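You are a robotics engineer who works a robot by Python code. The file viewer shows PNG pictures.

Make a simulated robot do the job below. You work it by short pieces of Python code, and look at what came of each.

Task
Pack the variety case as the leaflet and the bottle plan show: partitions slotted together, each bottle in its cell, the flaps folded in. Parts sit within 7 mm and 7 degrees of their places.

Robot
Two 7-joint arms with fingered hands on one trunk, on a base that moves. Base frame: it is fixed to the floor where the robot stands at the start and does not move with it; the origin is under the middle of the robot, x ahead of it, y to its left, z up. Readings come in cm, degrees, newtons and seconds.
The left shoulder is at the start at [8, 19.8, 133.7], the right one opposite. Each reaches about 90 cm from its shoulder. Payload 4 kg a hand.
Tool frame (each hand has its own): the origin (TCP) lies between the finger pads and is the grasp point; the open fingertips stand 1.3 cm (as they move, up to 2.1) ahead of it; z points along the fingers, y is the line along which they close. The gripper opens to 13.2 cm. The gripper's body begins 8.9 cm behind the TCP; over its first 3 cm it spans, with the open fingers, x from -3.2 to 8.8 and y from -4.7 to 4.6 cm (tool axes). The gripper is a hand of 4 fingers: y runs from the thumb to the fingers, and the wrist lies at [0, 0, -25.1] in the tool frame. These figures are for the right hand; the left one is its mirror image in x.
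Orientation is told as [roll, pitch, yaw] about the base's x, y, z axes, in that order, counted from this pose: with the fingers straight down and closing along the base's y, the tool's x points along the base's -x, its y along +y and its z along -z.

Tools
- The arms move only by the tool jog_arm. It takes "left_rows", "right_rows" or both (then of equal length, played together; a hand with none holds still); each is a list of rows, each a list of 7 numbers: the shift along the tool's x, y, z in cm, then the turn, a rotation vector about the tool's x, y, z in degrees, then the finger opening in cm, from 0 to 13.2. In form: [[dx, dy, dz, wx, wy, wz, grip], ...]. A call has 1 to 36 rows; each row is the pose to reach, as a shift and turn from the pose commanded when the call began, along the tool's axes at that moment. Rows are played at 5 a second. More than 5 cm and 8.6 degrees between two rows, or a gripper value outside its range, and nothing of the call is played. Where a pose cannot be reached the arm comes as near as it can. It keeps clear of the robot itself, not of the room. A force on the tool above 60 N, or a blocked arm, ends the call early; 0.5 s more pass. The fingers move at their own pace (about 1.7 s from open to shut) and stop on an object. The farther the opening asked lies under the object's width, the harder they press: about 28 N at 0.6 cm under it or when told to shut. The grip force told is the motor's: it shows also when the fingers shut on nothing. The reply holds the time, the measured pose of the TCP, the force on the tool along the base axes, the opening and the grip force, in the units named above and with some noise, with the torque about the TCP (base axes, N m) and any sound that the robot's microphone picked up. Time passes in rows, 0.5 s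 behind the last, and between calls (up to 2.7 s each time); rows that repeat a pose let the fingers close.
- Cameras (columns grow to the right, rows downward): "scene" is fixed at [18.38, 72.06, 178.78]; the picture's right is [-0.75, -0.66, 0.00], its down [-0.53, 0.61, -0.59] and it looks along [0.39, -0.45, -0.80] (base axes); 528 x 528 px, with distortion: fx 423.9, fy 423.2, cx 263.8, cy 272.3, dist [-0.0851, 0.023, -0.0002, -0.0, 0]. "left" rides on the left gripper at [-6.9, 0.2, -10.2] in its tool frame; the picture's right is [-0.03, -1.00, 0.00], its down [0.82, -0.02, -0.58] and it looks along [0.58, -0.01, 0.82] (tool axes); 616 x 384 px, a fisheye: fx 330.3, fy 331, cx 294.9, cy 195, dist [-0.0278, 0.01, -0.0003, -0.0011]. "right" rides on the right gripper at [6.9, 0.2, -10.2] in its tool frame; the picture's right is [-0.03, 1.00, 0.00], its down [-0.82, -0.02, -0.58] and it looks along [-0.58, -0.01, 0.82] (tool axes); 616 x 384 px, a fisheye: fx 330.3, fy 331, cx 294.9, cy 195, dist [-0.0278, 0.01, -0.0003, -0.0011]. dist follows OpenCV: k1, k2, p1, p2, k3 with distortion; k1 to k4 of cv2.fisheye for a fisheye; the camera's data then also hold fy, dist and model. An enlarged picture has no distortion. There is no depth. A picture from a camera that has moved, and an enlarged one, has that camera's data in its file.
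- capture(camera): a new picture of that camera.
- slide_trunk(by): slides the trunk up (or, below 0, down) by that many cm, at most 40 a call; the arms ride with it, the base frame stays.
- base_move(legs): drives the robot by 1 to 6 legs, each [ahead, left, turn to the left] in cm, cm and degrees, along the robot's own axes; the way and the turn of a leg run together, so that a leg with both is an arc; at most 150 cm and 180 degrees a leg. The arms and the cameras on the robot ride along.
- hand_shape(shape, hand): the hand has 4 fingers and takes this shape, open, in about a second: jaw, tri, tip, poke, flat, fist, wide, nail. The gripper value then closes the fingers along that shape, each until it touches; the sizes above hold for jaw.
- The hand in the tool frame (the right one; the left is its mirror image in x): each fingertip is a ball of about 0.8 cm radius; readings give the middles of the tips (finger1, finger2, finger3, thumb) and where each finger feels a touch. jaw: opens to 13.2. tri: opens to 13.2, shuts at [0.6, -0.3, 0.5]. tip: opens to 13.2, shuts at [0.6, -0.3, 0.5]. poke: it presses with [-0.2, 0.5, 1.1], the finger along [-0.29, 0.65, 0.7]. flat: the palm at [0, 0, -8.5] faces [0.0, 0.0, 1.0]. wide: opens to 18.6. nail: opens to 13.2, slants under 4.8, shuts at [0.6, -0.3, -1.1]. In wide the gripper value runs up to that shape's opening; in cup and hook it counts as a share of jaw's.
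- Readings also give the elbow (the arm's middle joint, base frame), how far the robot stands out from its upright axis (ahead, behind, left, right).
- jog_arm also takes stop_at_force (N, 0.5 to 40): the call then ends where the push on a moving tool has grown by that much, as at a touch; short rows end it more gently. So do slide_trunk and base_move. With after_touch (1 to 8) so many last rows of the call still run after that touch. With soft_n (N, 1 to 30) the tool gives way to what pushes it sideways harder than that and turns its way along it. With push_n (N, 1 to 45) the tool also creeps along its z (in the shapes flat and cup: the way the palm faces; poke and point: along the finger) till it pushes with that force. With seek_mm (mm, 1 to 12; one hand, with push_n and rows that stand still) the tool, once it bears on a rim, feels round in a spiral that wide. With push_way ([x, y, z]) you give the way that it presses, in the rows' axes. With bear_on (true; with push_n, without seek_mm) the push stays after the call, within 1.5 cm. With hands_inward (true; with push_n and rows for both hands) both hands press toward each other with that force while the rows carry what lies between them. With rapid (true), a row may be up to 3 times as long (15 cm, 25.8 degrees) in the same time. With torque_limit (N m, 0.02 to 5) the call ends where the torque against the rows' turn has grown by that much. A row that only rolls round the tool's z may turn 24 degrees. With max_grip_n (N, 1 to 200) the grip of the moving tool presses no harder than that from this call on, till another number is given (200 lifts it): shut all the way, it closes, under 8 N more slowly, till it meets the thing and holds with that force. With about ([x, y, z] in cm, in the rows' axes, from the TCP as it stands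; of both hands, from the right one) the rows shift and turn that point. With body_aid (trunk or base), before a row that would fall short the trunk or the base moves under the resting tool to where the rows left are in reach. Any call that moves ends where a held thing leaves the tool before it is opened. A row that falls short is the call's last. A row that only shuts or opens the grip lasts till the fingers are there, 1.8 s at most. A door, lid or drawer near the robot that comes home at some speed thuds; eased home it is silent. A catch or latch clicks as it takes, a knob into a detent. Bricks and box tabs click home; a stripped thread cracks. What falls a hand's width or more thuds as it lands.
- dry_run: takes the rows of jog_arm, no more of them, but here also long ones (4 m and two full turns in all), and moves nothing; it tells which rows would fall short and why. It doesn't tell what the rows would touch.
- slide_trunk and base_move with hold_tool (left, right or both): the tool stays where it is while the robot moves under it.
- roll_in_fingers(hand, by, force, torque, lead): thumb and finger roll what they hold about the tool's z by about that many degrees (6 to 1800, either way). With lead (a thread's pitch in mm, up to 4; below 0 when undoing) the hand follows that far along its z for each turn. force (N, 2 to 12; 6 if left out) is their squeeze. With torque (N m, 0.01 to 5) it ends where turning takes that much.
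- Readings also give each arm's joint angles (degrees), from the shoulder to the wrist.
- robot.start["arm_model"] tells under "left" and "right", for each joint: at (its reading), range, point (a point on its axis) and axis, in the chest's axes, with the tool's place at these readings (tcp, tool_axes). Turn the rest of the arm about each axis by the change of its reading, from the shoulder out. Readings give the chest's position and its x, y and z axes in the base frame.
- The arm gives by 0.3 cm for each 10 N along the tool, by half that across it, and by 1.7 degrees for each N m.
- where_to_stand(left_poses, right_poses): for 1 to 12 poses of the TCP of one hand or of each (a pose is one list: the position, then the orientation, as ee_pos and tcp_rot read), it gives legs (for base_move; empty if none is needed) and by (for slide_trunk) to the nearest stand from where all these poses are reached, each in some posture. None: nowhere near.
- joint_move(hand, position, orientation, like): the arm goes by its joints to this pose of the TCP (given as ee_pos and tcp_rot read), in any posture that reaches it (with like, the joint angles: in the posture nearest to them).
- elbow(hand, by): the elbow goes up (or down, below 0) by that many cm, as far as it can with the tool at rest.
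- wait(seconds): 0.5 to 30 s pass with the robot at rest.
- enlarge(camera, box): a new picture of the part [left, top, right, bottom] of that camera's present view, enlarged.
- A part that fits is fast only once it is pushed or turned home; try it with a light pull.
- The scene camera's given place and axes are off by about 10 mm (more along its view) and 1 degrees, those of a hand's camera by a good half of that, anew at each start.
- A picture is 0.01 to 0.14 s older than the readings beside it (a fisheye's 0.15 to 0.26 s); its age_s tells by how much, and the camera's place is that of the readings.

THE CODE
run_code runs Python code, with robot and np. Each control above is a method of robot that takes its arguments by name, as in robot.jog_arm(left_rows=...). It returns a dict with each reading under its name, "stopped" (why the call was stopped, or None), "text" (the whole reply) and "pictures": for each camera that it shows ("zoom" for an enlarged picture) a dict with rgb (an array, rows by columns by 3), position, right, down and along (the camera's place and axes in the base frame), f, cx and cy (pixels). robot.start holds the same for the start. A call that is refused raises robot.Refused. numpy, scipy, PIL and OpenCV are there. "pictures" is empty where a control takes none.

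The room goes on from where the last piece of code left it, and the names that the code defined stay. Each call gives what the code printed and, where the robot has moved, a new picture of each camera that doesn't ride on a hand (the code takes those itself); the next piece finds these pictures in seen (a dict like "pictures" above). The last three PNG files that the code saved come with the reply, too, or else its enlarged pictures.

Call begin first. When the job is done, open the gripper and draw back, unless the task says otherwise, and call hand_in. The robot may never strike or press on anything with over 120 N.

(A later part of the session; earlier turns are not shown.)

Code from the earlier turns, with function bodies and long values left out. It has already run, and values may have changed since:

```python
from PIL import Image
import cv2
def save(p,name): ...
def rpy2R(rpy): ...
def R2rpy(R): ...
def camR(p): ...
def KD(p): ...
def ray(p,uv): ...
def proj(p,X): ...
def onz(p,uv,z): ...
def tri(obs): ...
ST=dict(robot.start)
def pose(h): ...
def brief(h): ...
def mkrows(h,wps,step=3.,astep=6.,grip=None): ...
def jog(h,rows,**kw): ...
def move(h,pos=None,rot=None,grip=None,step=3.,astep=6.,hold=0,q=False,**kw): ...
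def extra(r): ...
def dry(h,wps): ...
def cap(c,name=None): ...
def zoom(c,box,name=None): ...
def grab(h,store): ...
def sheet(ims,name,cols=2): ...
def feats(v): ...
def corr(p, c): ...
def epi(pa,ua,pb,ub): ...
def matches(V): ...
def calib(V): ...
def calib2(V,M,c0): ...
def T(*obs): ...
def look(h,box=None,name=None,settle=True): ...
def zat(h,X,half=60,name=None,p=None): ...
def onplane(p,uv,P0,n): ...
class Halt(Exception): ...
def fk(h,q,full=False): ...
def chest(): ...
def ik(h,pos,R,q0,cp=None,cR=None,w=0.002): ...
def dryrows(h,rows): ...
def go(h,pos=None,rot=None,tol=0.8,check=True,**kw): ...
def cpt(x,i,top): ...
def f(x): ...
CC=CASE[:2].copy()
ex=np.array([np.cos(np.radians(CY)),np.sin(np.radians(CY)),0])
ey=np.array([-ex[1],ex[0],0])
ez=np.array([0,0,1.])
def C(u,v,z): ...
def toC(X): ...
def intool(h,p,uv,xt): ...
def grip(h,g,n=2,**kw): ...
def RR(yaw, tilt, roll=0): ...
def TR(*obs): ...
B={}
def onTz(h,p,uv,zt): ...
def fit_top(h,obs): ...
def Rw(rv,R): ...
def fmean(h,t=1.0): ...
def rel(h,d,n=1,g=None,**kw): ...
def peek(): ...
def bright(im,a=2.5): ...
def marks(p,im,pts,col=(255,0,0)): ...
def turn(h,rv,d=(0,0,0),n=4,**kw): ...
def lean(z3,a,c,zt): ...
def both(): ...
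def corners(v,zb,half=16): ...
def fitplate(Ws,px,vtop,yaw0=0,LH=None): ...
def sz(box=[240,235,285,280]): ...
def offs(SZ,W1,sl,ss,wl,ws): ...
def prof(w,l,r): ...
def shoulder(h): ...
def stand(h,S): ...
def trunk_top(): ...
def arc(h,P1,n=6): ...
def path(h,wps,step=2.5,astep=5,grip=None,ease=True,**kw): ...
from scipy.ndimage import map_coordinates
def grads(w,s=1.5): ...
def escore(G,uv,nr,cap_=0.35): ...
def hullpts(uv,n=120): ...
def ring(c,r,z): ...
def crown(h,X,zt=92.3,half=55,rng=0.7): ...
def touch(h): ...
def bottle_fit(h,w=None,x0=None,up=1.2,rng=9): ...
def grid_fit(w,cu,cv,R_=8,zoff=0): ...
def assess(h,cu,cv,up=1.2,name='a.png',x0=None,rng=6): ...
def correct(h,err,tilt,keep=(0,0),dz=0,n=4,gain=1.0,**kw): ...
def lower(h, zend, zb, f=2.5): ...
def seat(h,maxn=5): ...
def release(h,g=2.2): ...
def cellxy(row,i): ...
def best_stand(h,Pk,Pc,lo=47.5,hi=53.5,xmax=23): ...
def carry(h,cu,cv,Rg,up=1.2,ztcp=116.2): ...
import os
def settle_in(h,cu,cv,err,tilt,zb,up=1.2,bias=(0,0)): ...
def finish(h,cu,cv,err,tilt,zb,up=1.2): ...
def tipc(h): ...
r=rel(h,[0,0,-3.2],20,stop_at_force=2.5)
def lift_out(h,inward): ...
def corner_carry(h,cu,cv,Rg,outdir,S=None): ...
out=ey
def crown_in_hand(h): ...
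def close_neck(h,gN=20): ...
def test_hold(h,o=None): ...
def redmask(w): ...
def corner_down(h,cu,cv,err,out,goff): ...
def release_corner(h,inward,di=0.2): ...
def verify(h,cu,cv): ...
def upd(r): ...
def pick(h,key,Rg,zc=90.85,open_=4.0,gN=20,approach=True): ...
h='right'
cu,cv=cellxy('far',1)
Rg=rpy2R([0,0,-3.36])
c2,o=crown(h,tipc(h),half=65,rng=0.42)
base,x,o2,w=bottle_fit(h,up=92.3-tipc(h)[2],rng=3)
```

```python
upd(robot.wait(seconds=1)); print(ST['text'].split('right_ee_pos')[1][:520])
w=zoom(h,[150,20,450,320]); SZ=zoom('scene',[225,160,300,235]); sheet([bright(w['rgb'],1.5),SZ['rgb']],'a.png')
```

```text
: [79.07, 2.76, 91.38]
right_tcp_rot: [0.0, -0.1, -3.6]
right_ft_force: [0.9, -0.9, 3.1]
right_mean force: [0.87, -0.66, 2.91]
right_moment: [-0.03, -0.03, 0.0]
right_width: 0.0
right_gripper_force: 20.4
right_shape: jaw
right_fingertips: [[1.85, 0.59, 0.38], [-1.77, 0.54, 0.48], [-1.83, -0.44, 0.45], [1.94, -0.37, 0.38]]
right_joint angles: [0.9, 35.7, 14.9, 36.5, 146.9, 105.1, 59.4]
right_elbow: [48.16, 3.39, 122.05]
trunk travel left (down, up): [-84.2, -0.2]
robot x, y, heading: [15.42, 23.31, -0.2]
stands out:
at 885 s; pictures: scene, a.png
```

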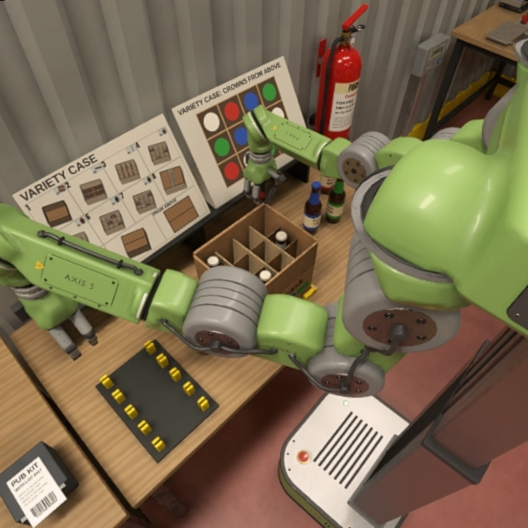

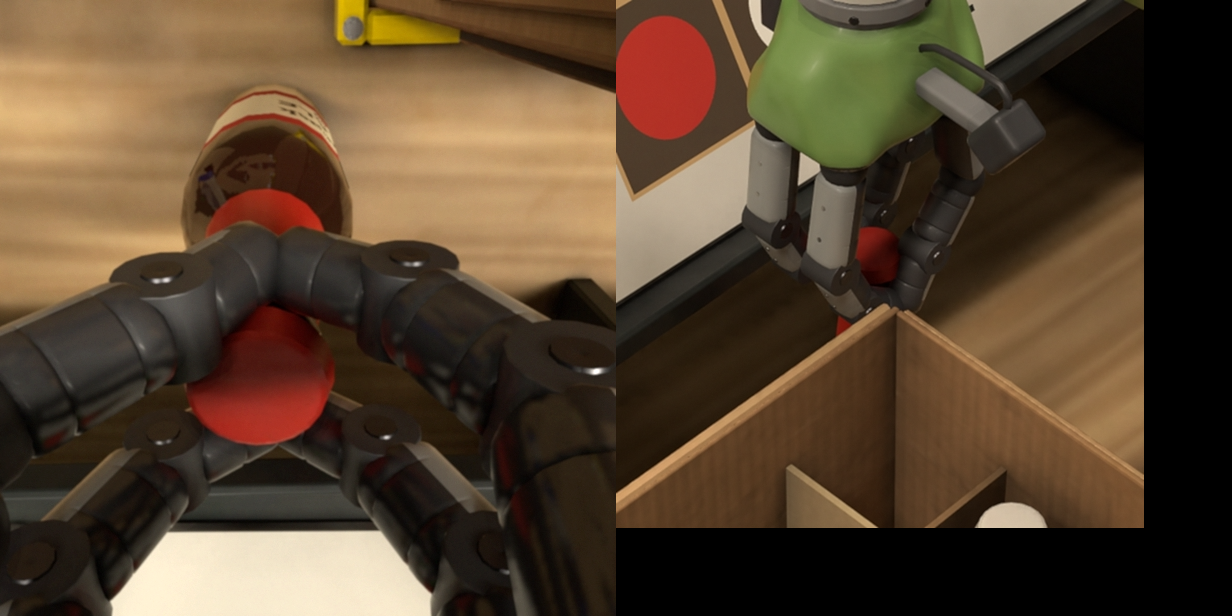

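```python
UP=test_hold(h)
err,tilt,zb=carry(h,cu,cv,Rg,up=1.45,ztcp=116.0); os.remove('c.png')
```

```text
mean F(case axes) [-1.44  0.72 -4.6 ] M [-0.01  0.01  0.  ] tcp [ 15.36 -16.65  93.02] [ 0.   0.1 -3.5]
crown above tips 1.75 (-0.15, 0.15) score 0.17
mean F(case axes) [ 0.   0.  -4.2] M [ 0.02  0.   -0.01] tcp [ 15.31 -16.67  92.93] [-0.3  0.4 -3.7]
['right_width: 0.0', 'right_fingertips: [[1.85, 0.59, 0.38], [-1.88, 0.31, 0.54], [-1.76, -0.59, 0.5], [1.94, -0.37, 0.38]]']
crown above tips 1.60 (-0.15, -0.15) score 0.18
right pos [ 70.54  23.16 115.93] rot [-0.1 -0.1 -3.6] F [ 0.6  0.2 -4.4] M [ 0.03 -0.01 -0.01] w 0.0 g 19.8 J [-23, 16, 77, 22, 116, 153, 52] stop None t 901.4
bottle: base-top [-0.15 -0.18] top offset [-0.22 -0.22] base (case) [ 5.26  2.85 96.86] score 0.53
grid offset [-0.27 -0.03] score 0.87
base error [-0.85 -0.32] base z 96.86 tilt [-0.15 -0.18]
bottle: base-top [ 0.25 -0.24] top offset [-0.04 -0.12] base (case) [ 6.11  3.06 92.31] score 0.52
grid offset [ 0.15 -0.03] score 0.68
base error [-0.42 -0.11] base z 92.31 tilt [ 0.25 -0.24]
at 906 s; pictures: scene, b.png, a.png
```

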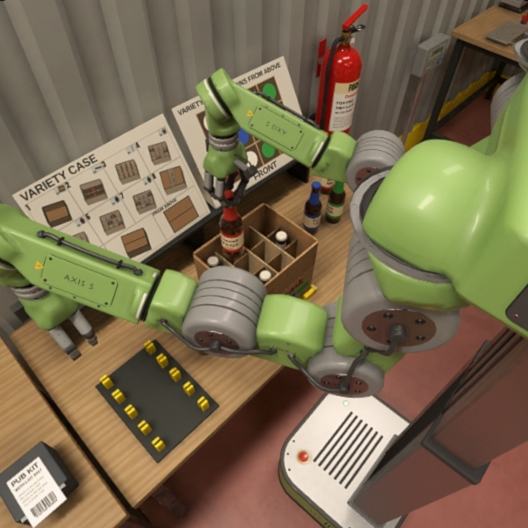

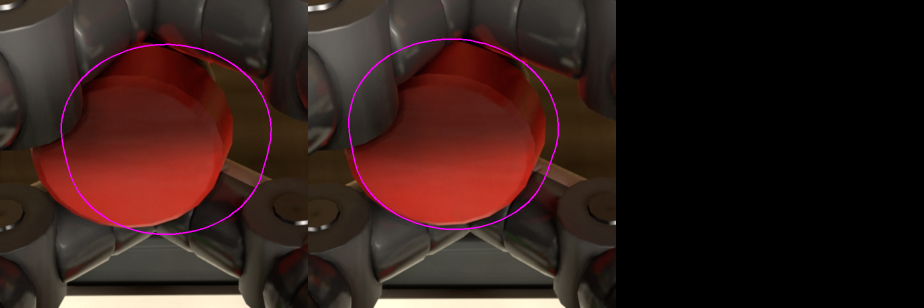

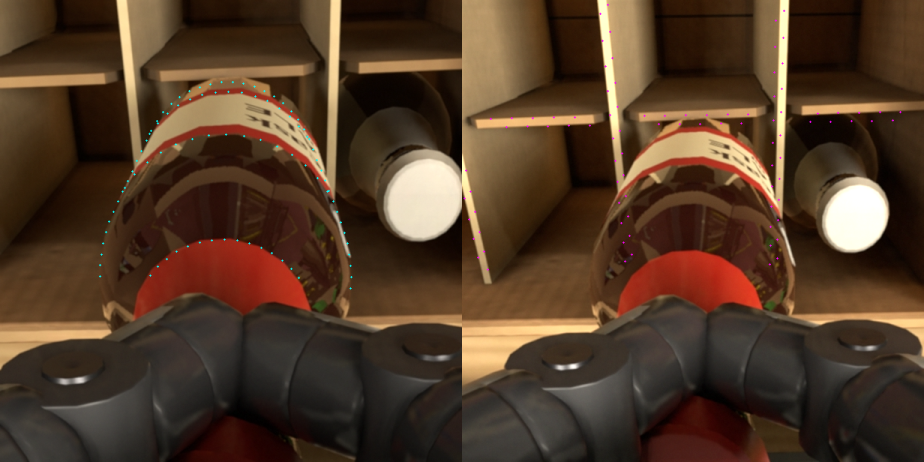

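```python
def grid_fit(w,cu,cv,R_=8,zoff=0):
    I=np.log(cv2.GaussianBlur(w['rgb'].astype(np.float32).mean(2),(0,0),0.8)+12); U=[];N=[]
    t=np.linspace(-R_,R_,80)
    for u in (3.19,-3.19):
        v=cv+t; v=v[(abs(v)<12.3)&(np.abs((v+3.185)%6.37-3.185)>1.0)]
        if abs(u-cu)<R_+2: U+=[(u,a,91.4) for a in v]; N+=[(1,0,0)]*len(v)
    for v in (-6.37,0,6.37):
        u=cu+t; u=u[abs(u)<9.2]
        if abs(v-cv)<R_+2: U+=[(a,v,91.4) for a in u]; N+=[(0,1,0)]*len(u)
    U=np.array(U);N=np.array(N,float); M=np.array([ex,ey,ez]); X=U@M+np.r_[CC,0]+[0,0,zoff]; Nw=N@M
    uv0=proj(w,X); Jn=(proj(w,X+Nw*.1)-uv0)*10
    ins=(uv0.min(1)>8)&(uv0.max(1)<608); gs=np.arange(-.6,.601,.02); d=[];S=[]
    for k in (0,1):
        m=ins&(N[:,k]>0); f=lambda s:map_coordinates(I,(uv0[m]+Jn[m]*s).T[::-1],order=1,mode='nearest')
        sc=[np.clip(np.minimum(f(a+.09)-f(a+.22),f(a-.09)-f(a-.22)),0,0.5).mean() for a in gs]
        d.append(gs[int(np.argmax(sc))]); S.append(max(sc))
    d=np.array(d); print('grid offset',d,'score',np.round(S,2))
    return d,uv0+Jn*(N[:,:2]@d)[:,None]
err,tilt,zb=assess(h,cu,cv,1.45,rng=4)
def release(h,g=2.2):
    r=jog(h,[[0,0,0,0,0,0,float(x)] for x in np.linspace(0.4,g,6)]+[[0,0,0,0,0,0,g]])
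    while ST[h+'_width']<1.9 and g<3.5:
        g+=0.5; print('width',ST[h+'_width'],'-> open to',g); jog(h,[[0,0,0,0,0,0,g]]*2)
    F=fmean(h,0.5); assert ST[h+'_width']>1.8
    r=rel(h,[0,0,3],8,stop_at_force=3)
    if r['stopped']: raise Halt('caught')
    F=fmean(h,0.5); assert F[2]>-2.5
    rel(h,[0,0,8],4)
finish(h,cu,cv,err,tilt,zb,up=1.45)
```

```text
bottle: base-top [ 0.12 -0.13] top offset [-0.01 -0.15] base (case) [ 6.01  3.13 92.31] score 0.53
grid offset [-0.1   0.06] score [0.19 0.2 ]
base error [-0.27 -0.13] base z 92.31 tilt [ 0.12 -0.13]
bottle: base-top [ 0.2 -0.2] top offset [-0.15 -0.21] base (case) [ 6.25  3.13 92.23] score 0.50
grid offset [-0.3  0. ] score [0.2  0.24]
base error [ 0.17 -0.07] base z 92.23 tilt [ 0.2 -0.2]
bottle: base-top [-0.13 -0.16] top offset [ 0.   -0.14] base (case) [ 6.07  3.21 92.27] score 0.49
grid offset [-0.26 -0.02] score [0.2  0.22]
base error [-0.05  0.03] base z 92.27 tilt [-0.13 -0.16]
mean F(case axes) [-0.22  0.29 -4.9 ] M [ 0.05 -0.02 -0.02] tcp [ 6.13  3.4  93.27] [ 1.5 -0.1 -3.1]
right joints allow a turn about the tool's z of: [90.0, -250.0]
stops so far: 2
stopped in row 11 (right hand): the force on the tool changed by as much as was asked; the commanded pose now lies on the row's line, as far along as the tool got
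mean F(case axes) [-0.38 -0.32 -4.1 ] M [ 0.   -0.01 -0.01] tcp [ 6.27  3.36 92.25] [ 1.5 -0.1 -3.1]
seated z 92.02 F -1.0
mean F(case axes) [ 1.1   0.06 -0.8 ] M [-0.01  0.04  0.  ] tcp [ 6.18  3.29 92.06] [ 1.5 -0.1 -3.2]
Traceback (most recent call last):
  File "code141", line 29, in <module>
    finish(h,cu,cv,err,tilt,zb,up=1.45)
    ~~~~~~^^^^^^^^^^^^^^^^^^^^^^^^^^^^^
  File "code118", line 11, in finish
    seat(h); release(h); upd(robot.wait(seconds=0.5))
             ~~~~~~~^^^
  File "code141", line 24, in release
    F=fmean(h,0.5); assert ST[h+'_width']>1.8
                           ^^^^^^^^^^^^^^^^^^
AssertionError
at 931 s; pictures: scene, a.png
```

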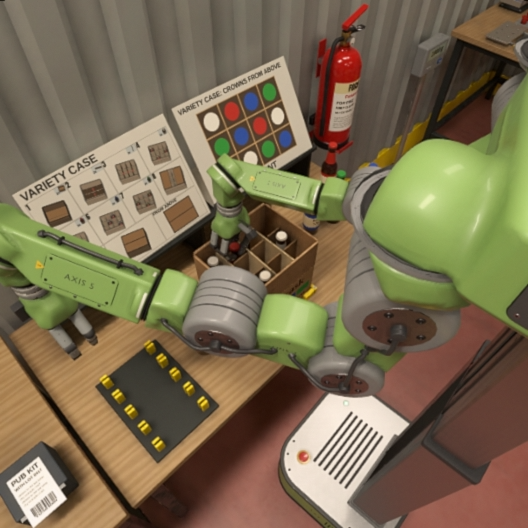

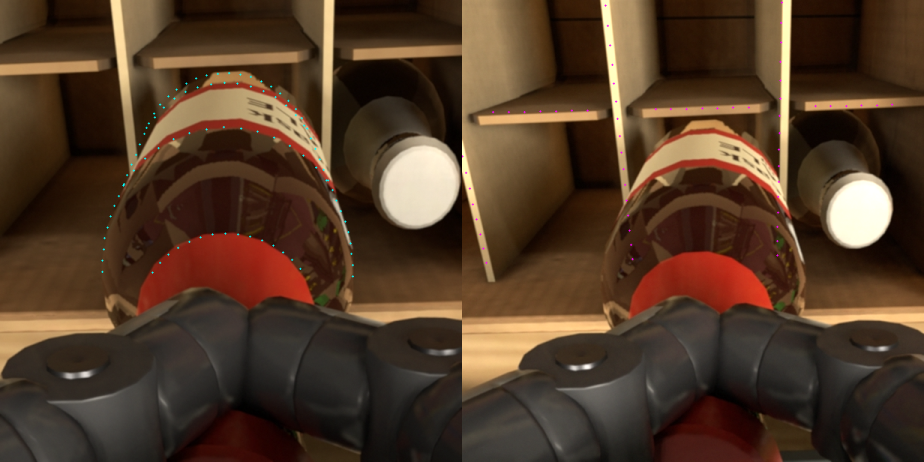

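```python
touch(h); print(ST[h+'_gripper_force'])
for g in (3.0,3.6):
    jog(h,[[0,0,0,0,0,0,g]]*2); touch(h); upd(robot.wait(seconds=1)); touch(h); print(ST[h+'_gripper_force'],ST[h+'_ft_force'])
    if ST[h+'_width']>2.4: break
z=look(h,[150,80,420,350],settle=False); Image.fromarray(cv2.resize(bright(z['rgb'],1.6),(462,462))).save('a.png')
```

```text
['right_width: 1.73', 'right_fingertips: [[1.81, 1.18, 0.39], [-1.85, 1.17, 0.43], [-1.79, -1.11, 0.45], [1.91, -1.47, 0.43]]', 'right_touch: [-, -, [-1.36, -1.38, 0.32], [1.35, -1.36, 0.29]]']
1.0
['right_width: 2.88', 'right_fingertips: [[1.83, 1.48, 0.26], [-1.74, 1.6, 0.3], [-1.8, -1.71, 0.29], [1.79, -1.83, 0.34]]']
['right_width: 2.96', 'right_fingertips: [[1.81, 2.27, 0.47], [-1.77, 2.29, 0.48], [-1.83, -2.34, 0.55], [1.75, -2.27, 0.46]]', 'right_touch: [[1.75, 3.1, 0.76], [-1.82, 3.06, 0.71], [-1.79, -3.24, 0.6], -]']
0.1 [-0.1, -1.4, 1.8]
at 933 s; pictures: scene, a.png
```

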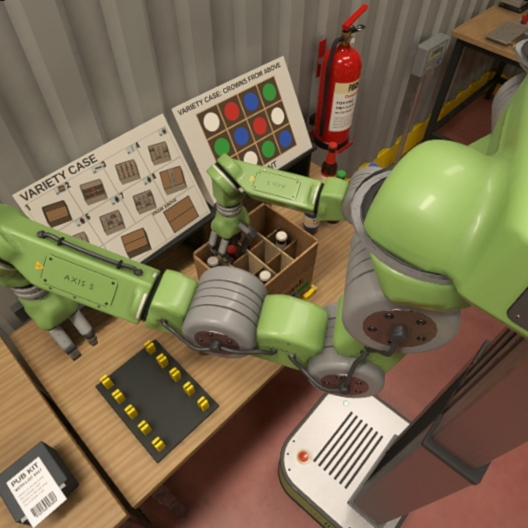

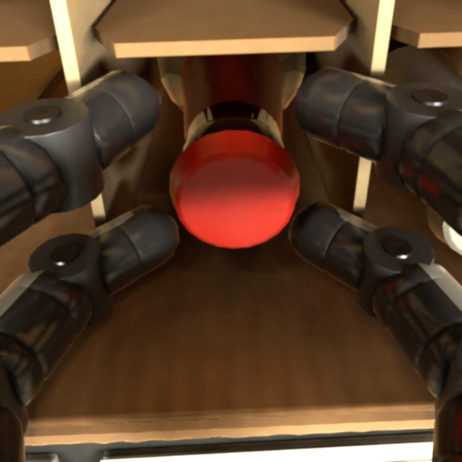

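```python
rel(h,[0,0,3],8); F=fmean(h,0.5); assert F[2]>-2.5; rel(h,[0,0,8],4); verify(h,cu,cv)
def release(h,g=2.2):
    r=jog(h,[[0,0,0,0,0,0,float(x)] for x in np.linspace(0.4,g,6)]+[[0,0,0,0,0,0,g]]); upd(robot.wait(seconds=1))
    T_=np.array(ST[h+'_fingertips'])
    if np.abs(T_[:,1]).min()<1.65:
        print('still closing',T_[:,1]); P,R=pose(h); jog(h,[[*(R.T@(ez*0.35)).tolist(),0,0,0,3.0]]*2); upd(robot.wait(seconds=1)); T_=np.array(ST[h+'_fingertips'])
    F=fmean(h,0.5); assert np.abs(T_[:,1]).min()>1.6
    r=rel(h,[0,0,3],8,stop_at_force=4)
    if r['stopped']: raise Halt('caught')
    F=fmean(h,0.5); assert F[2]>-2.5
    rel(h,[0,0,8],4)
def close_neck(h,gN=20):
    jog(h,[[0,0,0,0,0,0,0]]*3,max_grip_n=gN)
    for k in range(4):
        T_=np.array(ST[h+'_fingertips']); w1=T_[0,1]-T_[3,1]; w2=T_[1,1]-T_[2,1]
        print('pairs %.2f %.2f'%(w1,w2),'w',ST[h+'_width'],'g',ST[h+'_gripper_force'])
        if max(w1,w2)<1.45 and ST[h+'_gripper_force']>gN-2: return True
        jog(h,[[0,0,0,0,0,0,0]]*5)
    return False
cu,cv=cellxy('mid',2)
go(h,[68,0,106],Rg,q=True); 
SZ=zoom('scene',[290,110,400,220],'a.png')
pe=cap('right'); 
print(best_stand(h,B['R_end'],C(cu,cv,0),hi=55,xmax=24))
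```

```text
mean F(case axes) [0.38 0.42 0.1 ] M [ 0.04 -0.01  0.  ] tcp [ 6.24  3.35 95.  ] [ 1.5 -0.1 -3.2]
crown [71.06 23.2 ] vs [71.33 23.05] score 0.35
in cell [-0.28  0.13]
stand [ 24.  -19.5] [55.  54.6]
[ 24.  -19.5]
at 940 s; pictures: scene, d.png, a.png
```

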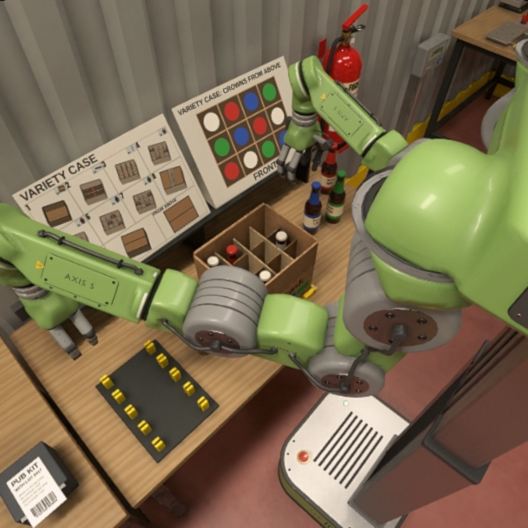

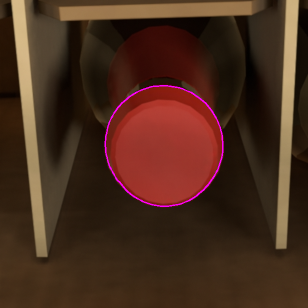

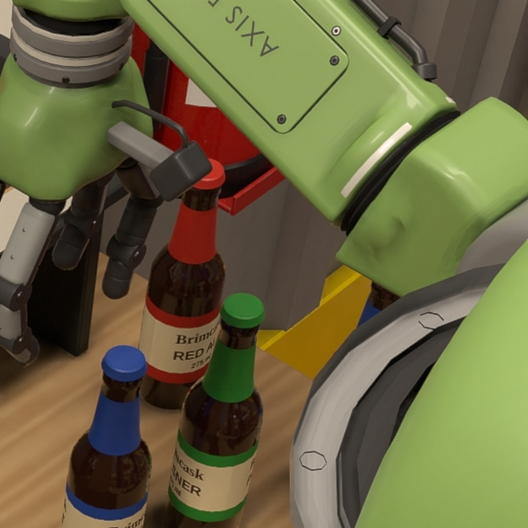

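```python
trunk_top(); stand(h,[23.5,-19])
UP=pick(h,'R_end',Rg)
err,tilt,zb=carry(h,cu,cv,Rg,up=1.45,ztcp=116.0); os.remove('c.png')
```

```text
base [15.58, 0.11, -0.2] shoulder [ 23.46 -19.42 143.27] None
crown [ 77.63 -31.65] vs [ 77.58 -31.85] score 0.35
crown [ 77.63 -31.62] vs [ 77.63 -31.65] score 0.35
centring [-0.02  0.12  0.11]
pairs 2.03 1.47 w 0.42 g 18.0
pairs 1.09 1.10 w 0.01 g 20.0
mean F(case axes) [-0.48 -0.43 -4.1 ] M [ 0.   -0.01 -0.01] tcp [ 15.9  -51.14  93.07] [-0.1 -0.4 -3.1]
crown above tips 1.90 (-0.15, 0) score 0.27
mean F(case axes) [ 0.31 -0.08 -4.4 ] M [ 0.   -0.02 -0.03] tcp [ 15.93 -51.14  93.07] [-0.1 -0.1 -3. ]
['right_width: 0.01', 'right_fingertips: [[1.79, 0.5, 0.57], [-1.77, 0.39, 0.5], [-1.82, -0.64, 0.53], [1.88, -0.59, 0.39]]']
crown above tips 1.60 (0.15, -0.15) score 0.31
Traceback (most recent call last):
  File "code144", line 2, in <module>
    UP=pick(h,'R_end',Rg)
  File "code137", line 22, in pick
    return test_hold(h,o)
  File "code132", line 17, in test_hold
    assert -6.5<F[2]<-3 and ST[h+'_width']<0.12 and u1>1.05 and u0-u1<0.25, 'hold is doubtful'
           ^^^^^^^^^^^^^^^^^^^^^^^^^^^^^^^^^^^^^^^^^^^^^^^^^^^^^^^^^^^^^^^
AssertionError: hold is doubtful
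at 962 s; pictures: scene, b.png
```

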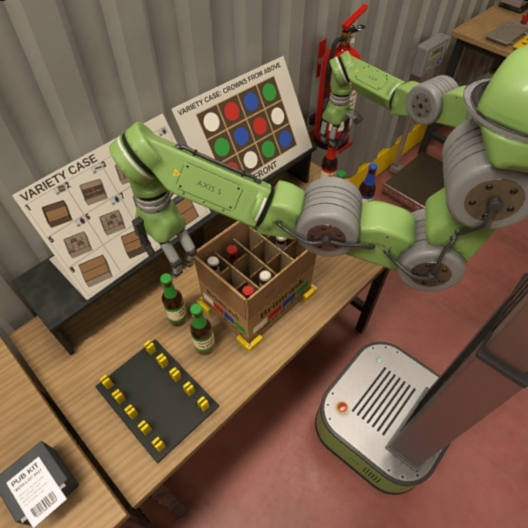

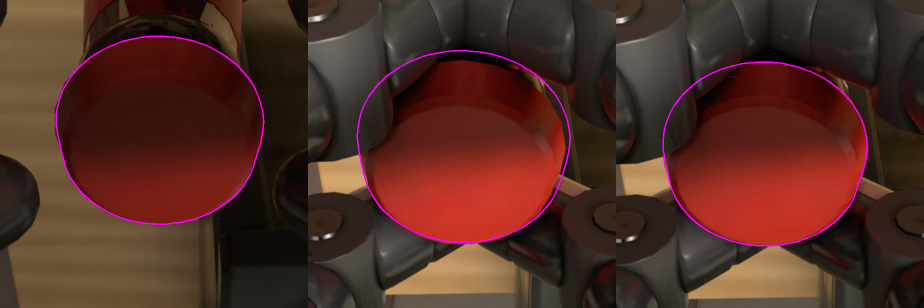

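```python
def slip_px(a,b):
    g=lambda w:cv2.cvtColor(w['rgb'].astype(np.uint8),cv2.COLOR_RGB2GRAY).astype(np.float32)
    res=cv2.matchTemplate(g(b),g(a)[130:490,110:510],cv2.TM_CCOEFF_NORMED); _,m,_,loc=cv2.minMaxLoc(res)
    return np.array(loc)-[110,130],m
def test_hold(h,o=None):
    rel(h,[0,0,1.8],10); F=fmean(h,1.0)
    assert -6.5<F[2]<-3, 'not held'
    u0,o1=crown_in_hand(h); wa=zat(h,tipc(h)+[0,0,1.3],50)
    R=pose(h)[1]; row=lambda d:[*(R.T@np.array(d,float)).tolist(),0,0,0,0.]
    r=jog(h,[row([0,0,1.5]),row([0,0,0]),row([0,0,1.5]),row([0,0,0]),row([1.2,0,0]),row([0,0,0]),row([0,1.2,0]),row([0,0,0]),row([0,0,0])])
    assert not r['stopped'], r['stopped']
    F=fmean(h,4.0); touch(h); u1,o2=crown_in_hand(h); wb_=zat(h,tipc(h)+[0,0,1.3],50); s,m=slip_px(wa,wb_); print('shift px',s,'match %.2f'%m)
    sheet(([o] if o is not None else [])+[o1,o2],'b.png',3)
    assert -6.5<F[2]<-3 and ST[h+'_width']<0.12 and u1>1.15 and abs(s[1])<16 and m>0.8, 'hold is doubtful'
    return u1
go('left',[58,58,110],[0,0,-93.3],q=True)
err,tilt,zb=carry(h,cu,cv,Rg,up=1.45,ztcp=116.0); os.remove('c.png')
```

```text
right pos [ 64.64  17.1  115.76] rot [-0.1  0.2 -3.5] F [ 0.2  0.2 -4.6] M [ 0.    0.   -0.03] w 0.01 g 19.9 J [-42, 30, 59, 25, 118, 150, 73] stop None t 974.2
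bottle: base-top [-0.16  0.02] top offset [0. 0.] base (case) [-0.11 -3.1  96.73] score 0.54
grid offset [0.06 0.3 ] score [0.28 0.25]
base error [-0.17 -0.2 ] base z 96.73 tilt [-0.16  0.02]
bottle: base-top [ 0.1  -0.22] top offset [0.04 0.  ] base (case) [ 0.3  -3.14 92.4 ] score 0.55
grid offset [0.2  0.26] score [0.28 0.19]
base error [ 0.1 -0.2] base z 92.40 tilt [ 0.1  -0.22]
at 979 s; pictures: scene, a.png
```

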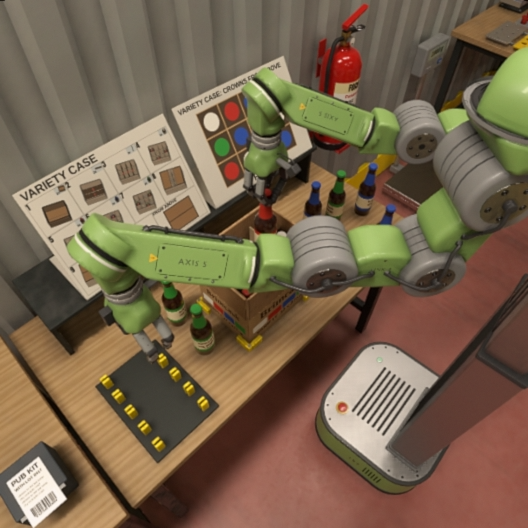

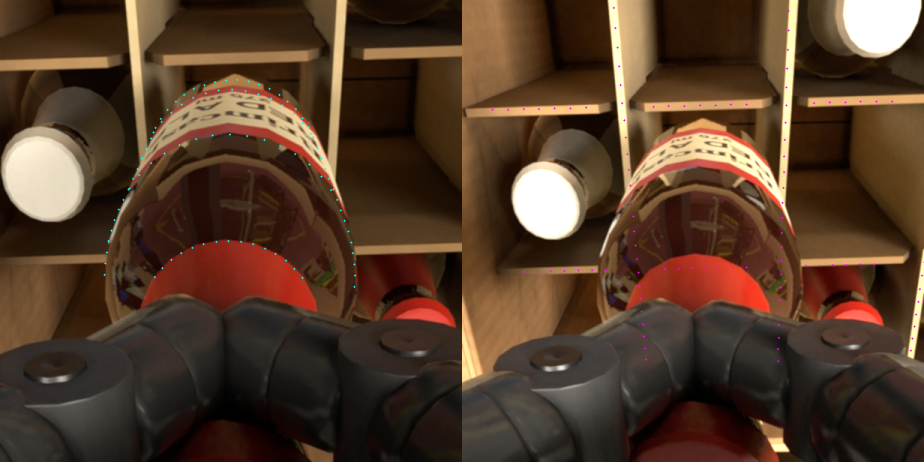

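```python
finish(h,cu,cv,err,tilt,zb,up=1.45); os.remove('a.png')
print(B['B_near'])
Rg=Rw(-ex*25,rpy2R([0,0,-3.36])); cu,cv=cellxy('near',3); out=-ey
wp=B['B_near']-Rg[:,2]*25; wc_=C(cu,cv,0)-Rg[:,2]*25; print(wp,wc_)
S=best_stand(h,wp,wc_,lo=45,hi=53)
for Pz in (np.r_[B['B_near'][:2],91.2],np.r_[B['B_near'][:2],116.4],C(cu,cv,116.4),C(cu,cv,91.5)):
    q,e=ik(h,Pz,Rg,[10,10,60,30,120,150,20],np.r_[S-[7.64,-19.64],142.7]); print(q.round(),round(e,2))
```

```text
bottle: base-top [-0.22  0.07] top offset [-0.08 -0.03] base (case) [-0.2  -2.88 92.42] score 0.56
grid offset [0.04 0.24] score [0.28 0.19]
base error [-0.24  0.08] base z 92.42 tilt [-0.22  0.07]
bottle: base-top [ 0.25 -0.28] top offset [-0.06 -0.08] base (case) [ 0.29 -3.14 92.36] score 0.55
grid offset [0.06 0.22] score [0.27 0.21]
base error [ 0.23 -0.16] base z 92.36 tilt [ 0.25 -0.28]
bottle: base-top [0.03 0.14] top offset [-0.04 -0.04] base (case) [ 0.06 -2.83 92.39] score 0.54
grid offset [0.04 0.22] score [0.29 0.14]
base error [0.02 0.15] base z 92.39 tilt [0.03 0.14]
mean F(case axes) [-0.41  0.18 -4.6 ] M [ 0.01  0.   -0.02] tcp [ 0.01 -3.04 93.49] [ 1.  -0.2 -3.6]
right joints allow a turn about the tool's z of: [70.0, -280.0]
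stops so far: 2
stopped in row 13 (right hand): the force on the tool changed by as much as was asked; the commanded pose now lies on the row's line, as far along as the tool got
mean F(case axes) [ 0.59  0.13 -4.2 ] M [-0.05 -0.01  0.  ] tcp [-0.05 -3.09 92.16] [ 1.  -0.2 -3.6]
seated z 91.90 F 2.0
mean F(case axes) [-0.11  0.09  0.2 ] M [ 0.05 -0.01 -0.03] tcp [ 0.06 -2.96 92.4 ] [ 1.  -0.1 -3.5]
mean F(case axes) [ 0.41 -0.08 -0.8 ] M [ 0.02 -0.01 -0.01] tcp [-0.12 -2.97 94.79] [ 1.  -0.1 -3.5]
crown [64.59 17.19] vs [64.59 17.04] score 0.35
in cell [-0.01  0.15]
[ 47.7 -18.7  92. ]
[ 48.32  -8.15 114.66] [58.47 21.62 22.66]
stand [ 7. 10.] [45.1 52.8]
[ 24.  -0.  46.  46. 126. 100.  40.] 0.0
[ 24.  -1.  83.  38. 101. 140.   5.] 0.0
[-13.  22.  72.  16.  88. 154.  30.] 0.0
[-13.  25.  29.  32. 119. 113.  70.] 0.0
at 1014 s; pictures: scene, d.png
```

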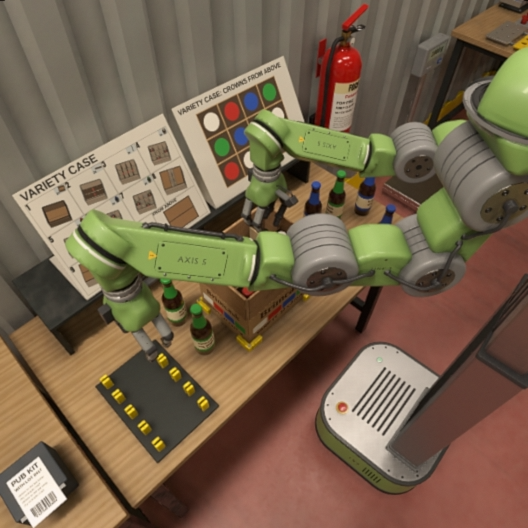

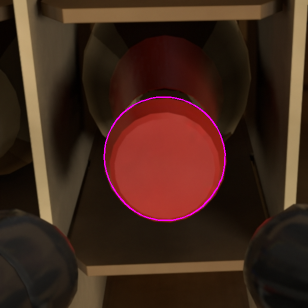

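```python
def settle_in(h,cu,cv,err,tilt,zb,up=1.2,bias=(0,0)):
    for k in range(3):
        if np.abs(err-bias).max()<0.17 and np.abs(tilt).max()<0.35: break
        correct(h,err,tilt*0.45,keep=bias); upd(robot.wait(seconds=0.8)); err,tilt,zb=assess(h,cu,cv,up,rng=5)
    assert np.abs(err-bias).max()<0.25
    return err,tilt,zb
go(h,[64,-10,108],rpy2R([0,0,-3.36]),q=True)
trunk_top(); stand(h,[7,10])
UP=pick(h,'B_near',Rg,zc=90.55); UP=1.7
err,tilt,zb=corner_carry(h,cu,cv,Rg,out); os.remove('c.png')
```

```text
base [-1.06, 29.3, 0.1] shoulder [  6.86  10.18 143.37] None
crown [ 47.73 -18.67] vs [ 47.7 -18.7] score 0.29
crown [ 47.84 -18.82] vs [ 47.73 -18.67] score 0.35
crown [ 47.87 -18.83] vs [ 47.73 -18.67] score 0.33
crown [ 47.84 -18.91] vs [ 47.73 -18.67] score 0.30
centring [ 0.01 -0.13 -0.05]
pairs 1.47 1.08 w 0.0 g 20.5
pairs 1.47 1.08 w 0.0 g 20.6
pairs 1.47 1.08 w 0.0 g 19.7
pairs 1.47 1.08 w 0.0 g 19.5
Traceback (most recent call last):
  File "code147", line 9, in <module>
    UP=pick(h,'B_near',Rg,zc=90.55); UP=1.7
  File "code137", line 21, in pick
    assert close_neck(h,gN), 'fingers not shut'
           ~~~~~~~~~~^^^^^^
AssertionError: fingers not shut
at 1038 s; pictures: scene, b.png
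```

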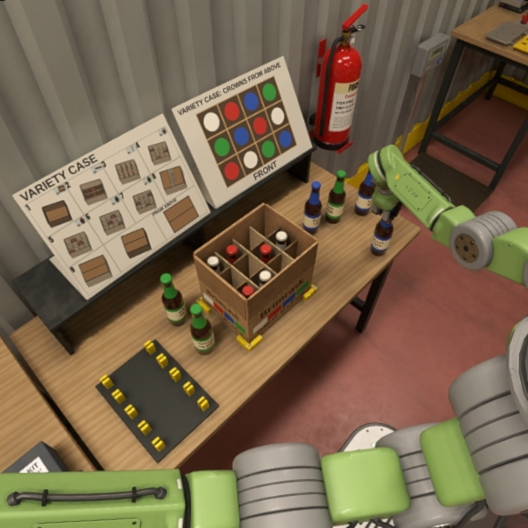

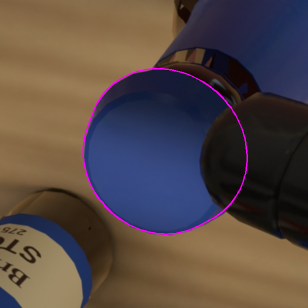

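```python
touch(h)
u=test_hold(h); UP=1.7
err,tilt,zb=corner_carry(h,cu,cv,Rg,out); os.remove('c.png')
```

```text
['right_width: 0.0', 'right_fingertips: [[1.88, 1.44, 0.43], [-1.76, 0.6, 0.51], [-1.76, -0.48, 0.34], [2.05, -0.03, 0.22]]', 'right_touch: [[1.4, 1.18, 1.25], [-1.53, 0.37, 0.91], -, [1.57, 0.15, 0.22]]']
mean F(case axes) [ 0.49  0.13 -4.2 ] M [ 0.05 -0.06  0.02] tcp [-14.59 -39.71  92.74] [-24.9   0.   -3.5]
crown above tips 2.00 (0.15, 0.15) score 0.20
mean F(case axes) [ 0.18  0.41 -5.1 ] M [ 0.1  -0.   -0.01] tcp [-14.67 -39.77  92.8 ] [-24.9   0.   -3.5]
['right_width: 0.0', 'right_fingertips: [[1.75, 1.27, 0.38], [-1.76, 0.6, 0.51], [-1.76, -0.48, 0.34], [2.13, 0.26, 0.15]]', 'right_touch: [[1.68, 0.91, 0.8], -, -, [1.71, 0.49, 0.22]]']
crown above tips 1.90 (0.15, 0.15) score 0.18
shift px [ 7 -6] match 1.00
right pos [ 58.45  13.2  116.59] rot [-25.    0.1  -2.9] F [-0.1  0.2 -5.2] M [ 0.06 -0.01 -0.02] w 0.0 g 19.9 J [-15, 24, 69, 17, 87, 156, 31] stop None t 1056.8
bottle: base-top [-0.25 -1.98] top offset [-0.03  0.07] base (case) [-6.18 -9.5  97.94] score 0.37
grid offset [-0.12  0.44] score [0.16 0.3 ]
base error [ 0.32 -0.39] base z 97.94 tilt [-0.25 -1.98]
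Traceback (most recent call last):
  File "code148", line 3, in <module>
    err,tilt,zb=corner_carry(h,cu,cv,Rg,out); os.remove('c.png')
                ~~~~~~~~~~~~^^^^^^^^^^^^^^^^
  File "code127", line 11, in corner_carry
    assert np.abs(err-keep).max()<1.0 and zb>96
           ^^^^^^^^^^^^^^^^^^^^^^^^^^^^^^^^^^^^
AssertionError
at 1059 s; pictures: scene, b.png, c.png
```

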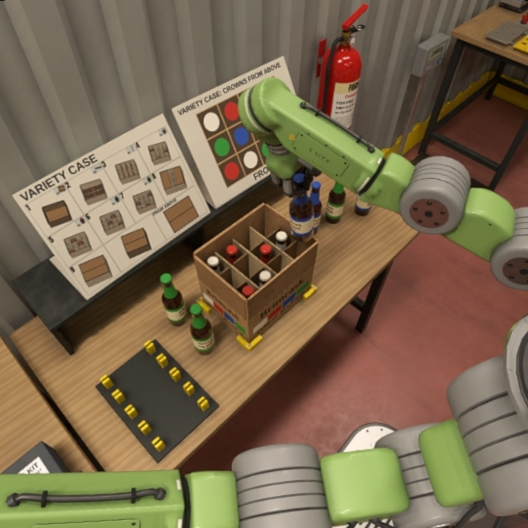

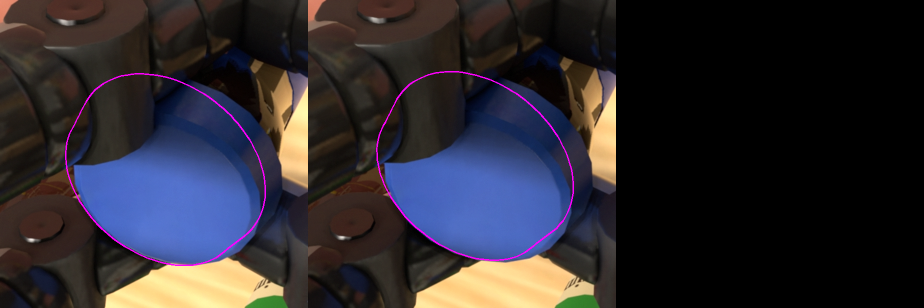

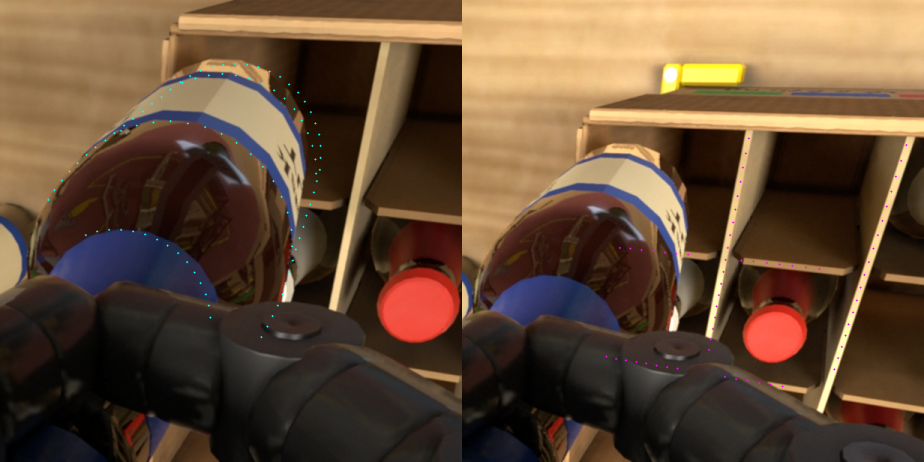

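```python
err,tilt,zb=assess(h,cu,cv,UP,x0=[-0.35,-2.9,0,0.2],rng=6); touch(h)
```

```text
bottle: base-top [-0.34 -2.76] top offset [-0.02  0.45] base (case) [-6.27 -9.89 98.03] score 0.53
grid offset [-0.12  0.44] score [0.16 0.3 ]
base error [ 0.23 -0.78] base z 98.03 tilt [-0.34 -2.76]
['right_width: 0.0', 'right_fingertips: [[1.85, 1.35, 0.21], [-1.76, 0.6, 0.51], [-1.76, -0.48, 0.34], [2.13, 0.26, 0.15]]', 'right_touch: [-, -, -, [1.23, -0.91, -1.4]]']
at 1060 s; pictures: scene, a.png
```

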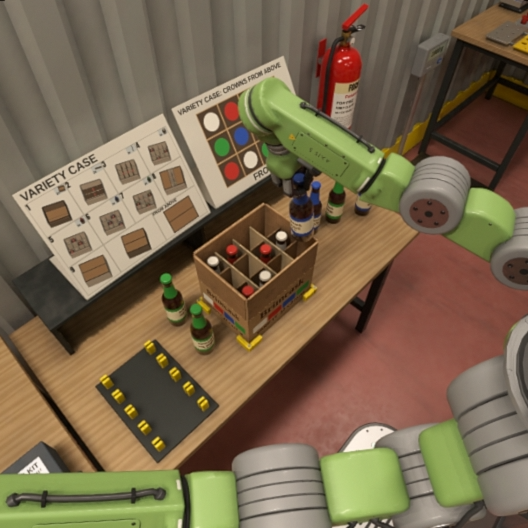

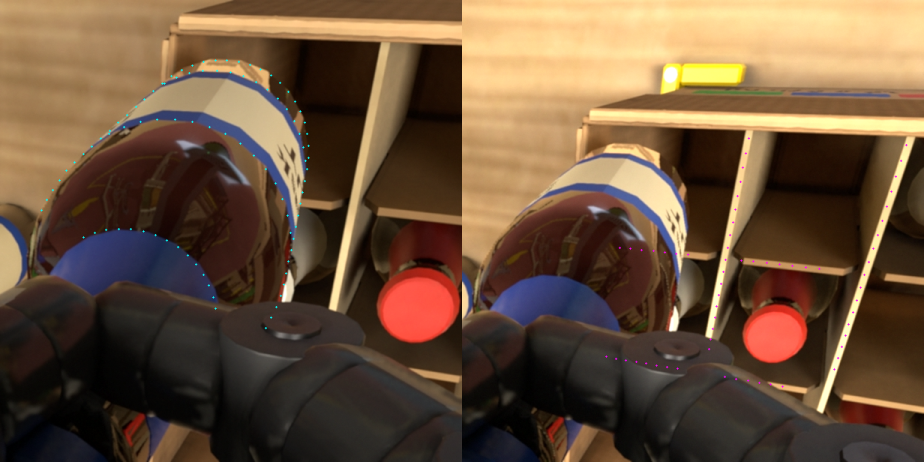

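```python
correct(h,err,np.array([-0.3,-2.0]),keep=(0.55,0.55),n=8); upd(robot.wait(seconds=1))
err,tilt,zb=assess(h,cu,cv,UP,x0=[-0.1,-1.0,0,0.2],rng=7,name='b.png')
assert err[0]>0.15 and err[1]>0.15 and np.abs(err).max()<1.3
r=rel(h,[0,0,92.5-zb],12,stop_at_force=2.5); assert not r['stopped']
err,tilt,zb=assess(h,cu,cv,UP,x0=[*(np.r_[tilt,0]@np.array([ex,ey,ez]))[:2],0,0.2],rng=4); touch(h)
```

```text
bottle: base-top [ 0.28 -1.38] top offset [0.   0.24] base (case) [-5.61 -9.32 97.7 ] score 0.53
grid offset [0.06 0.16] score [0.15 0.32]
base error [0.71 0.07] base z 97.70 tilt [ 0.28 -1.38]
Traceback (most recent call last):
  File "code150", line 3, in <module>
    assert err[0]>0.15 and err[1]>0.15 and np.abs(err).max()<1.3
           ^^^^^^^^^^^^^^^^^^^^^^^^^^^^^^^^^^^^^^^^^^^^^^^^^^^^^
AssertionError
at 1064 s; pictures: scene, b.png
```

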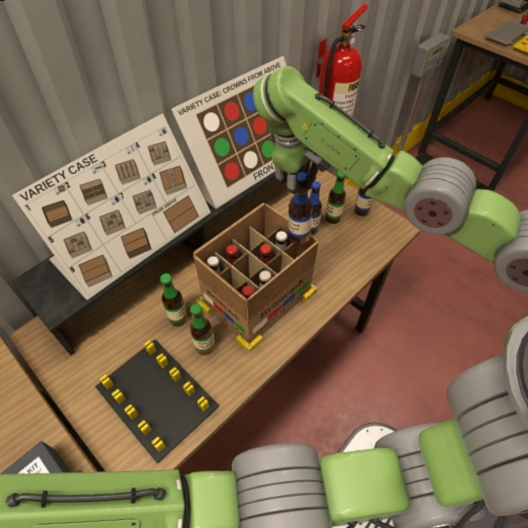

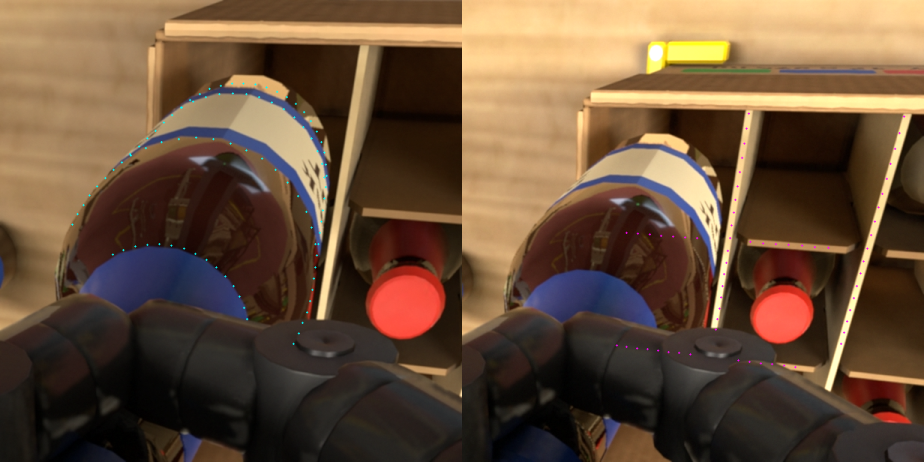

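```python
rel(h,ey*0.45+ex*0.1,3); upd(robot.wait(seconds=0.6))
r=rel(h,[0,0,92.5-zb],12,stop_at_force=2.5); assert not r['stopped']
err,tilt,zb=assess(h,cu,cv,UP,x0=[-0.1,-1.35,0,0.24],rng=2); touch(h)
```

```text
bottle: base-top [-0.1  -1.33] top offset [0.11 0.24] base (case) [-5.89 -8.78 92.64] score 0.56
grid offset [0.   0.26] score [0.12 0.21]
base error [0.49 0.51] base z 92.64 tilt [-0.1  -1.33]
['right_width: 0.0', 'right_fingertips: [[1.85, 1.35, 0.21], [-1.76, 0.6, 0.51], [-1.76, -0.48, 0.34], [2.13, 0.26, 0.15]]', 'right_touch: [-, -, -, [1.2, -0.87, -1.36]]']
at 1069 s; pictures: scene, a.png
```

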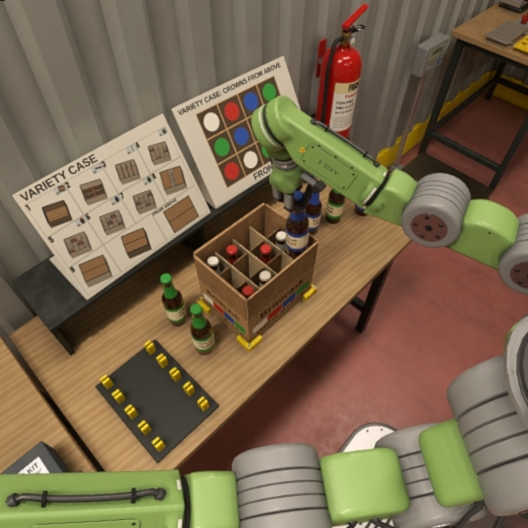

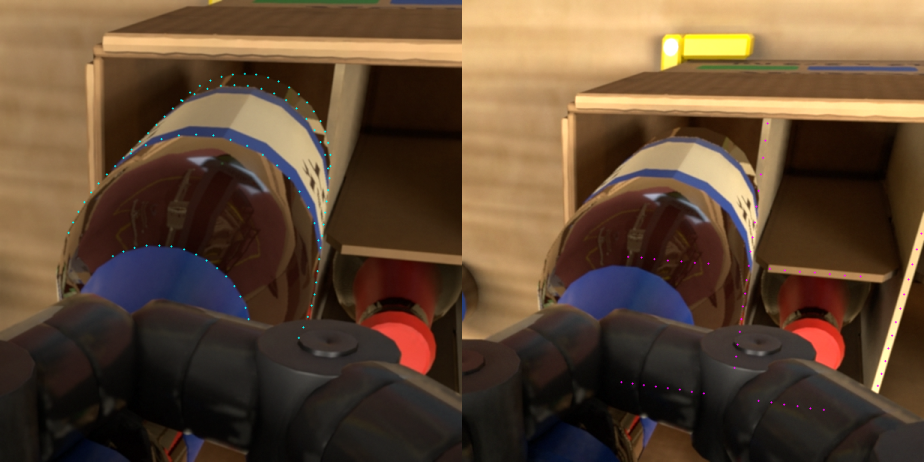

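```python
corner_down(h,cu,cv,err,out,(0.0,0.18)); touch(h)
```

```text
mean F(case axes) [-0.49 -0.13 -4.8 ] M [ 0.04  0.   -0.01] tcp [ -6.43  -8.38 108.41] [-18.9  -0.9  -2.9]
shift [-0.01 -0.73 -6.  ]
mean F(case axes) [-0.52  0.37 -4.  ] M [ 0.09  0.01 -0.01] tcp [ -6.27  -8.99 102.28] [-18.9  -0.8  -2.9]
mean F(case axes) [-0.07 -0.5  -4.5 ] M [ 0.03 -0.03 -0.03] tcp [-6.46 -9.14 94.62] [-19.   -0.8  -2.9]
right joints allow a turn about the tool's z of: [110.0, -250.0]
stops so far: 2
stopped in row 15 (right hand): the force on the tool changed by as much as was asked; the commanded pose now lies on the row's line, as far along as the tool got
mean F(case axes) [ 0.22 -0.29 -4.5 ] M [0.05 0.   0.01] tcp [-6.31 -9.14 92.69] [-19.   -0.8  -2.9]
tips [-6.3  -9.3  92.22]
['right_width: 0.0', 'right_fingertips: [[1.85, 1.35, 0.21], [-1.76, 0.6, 0.51], [-1.76, -0.48, 0.34], [2.13, 0.26, 0.15]]', 'right_touch: [-, -, -, [1.21, -0.95, -1.31]]']
at 1087 s; pictures: scene, a.png
```

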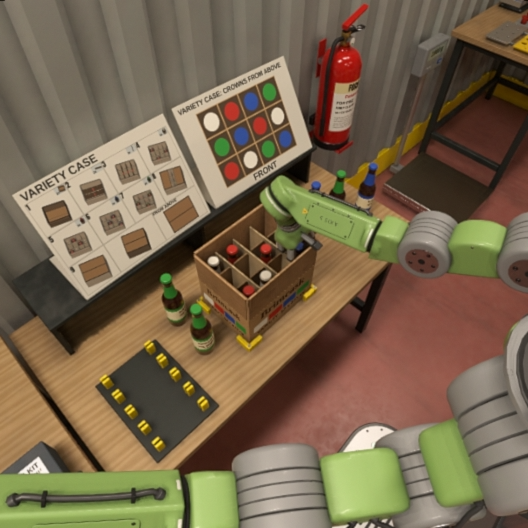

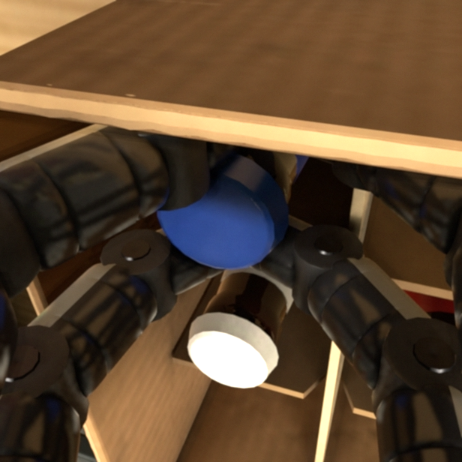

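```python
r=rel(h,[0,0,-0.6],6); F=fmean(h,0.7); touch(h); print(toC(tipc(h)))
P,R=pose(h); rows=[]; inward=-out
for g,dz,s in [(0.4,0.1,0),(0.75,0.25,0.15),(1.1,0.45,0.45),(1.4,0.65,0.75),(1.7,0.9,1),(1.7,1.05,1),(1.7,1.05,1)]:
    rows.append([*(R.T@(ez*dz+inward*0.35*s)).tolist(),0,0,0,g])
r=jog(h,rows); F=fmean(h,1); touch(h); print(ST[h+'_gripper_force'])
z=look(h,[150,80,420,350],settle=False); Image.fromarray(cv2.resize(bright(z['rgb'],1.6),(462,462))).save('a.png')
```

```text
mean F(case axes) [-0.13  0.59  2.5 ] M [0.29 0.11 0.  ] tcp [-6.36 -9.11 92.34] [-18.6  -0.8  -2.9]
['right_width: 0.0', 'right_fingertips: [[1.85, 1.35, 0.21], [-1.76, 0.6, 0.51], [-1.76, -0.48, 0.34], [2.13, 0.26, 0.15]]', 'right_touch: [-, -, -, [1.22, -0.91, -1.25]]']
[-6.35 -9.27 91.87]
mean F(case axes) [-0.69 -0.24 -0.4 ] M [-0.    0.01 -0.01] tcp [-6.3  -8.66 93.14] [-18.8  -1.   -2.9]
['right_width: 1.62', 'right_fingertips: [[1.81, 1.59, 0.46], [-1.8, 1.7, 0.48], [-1.84, -1.66, 0.53], [1.85, -1.72, 0.51]]']
0.1
at 1094 s; pictures: scene, a.png
```

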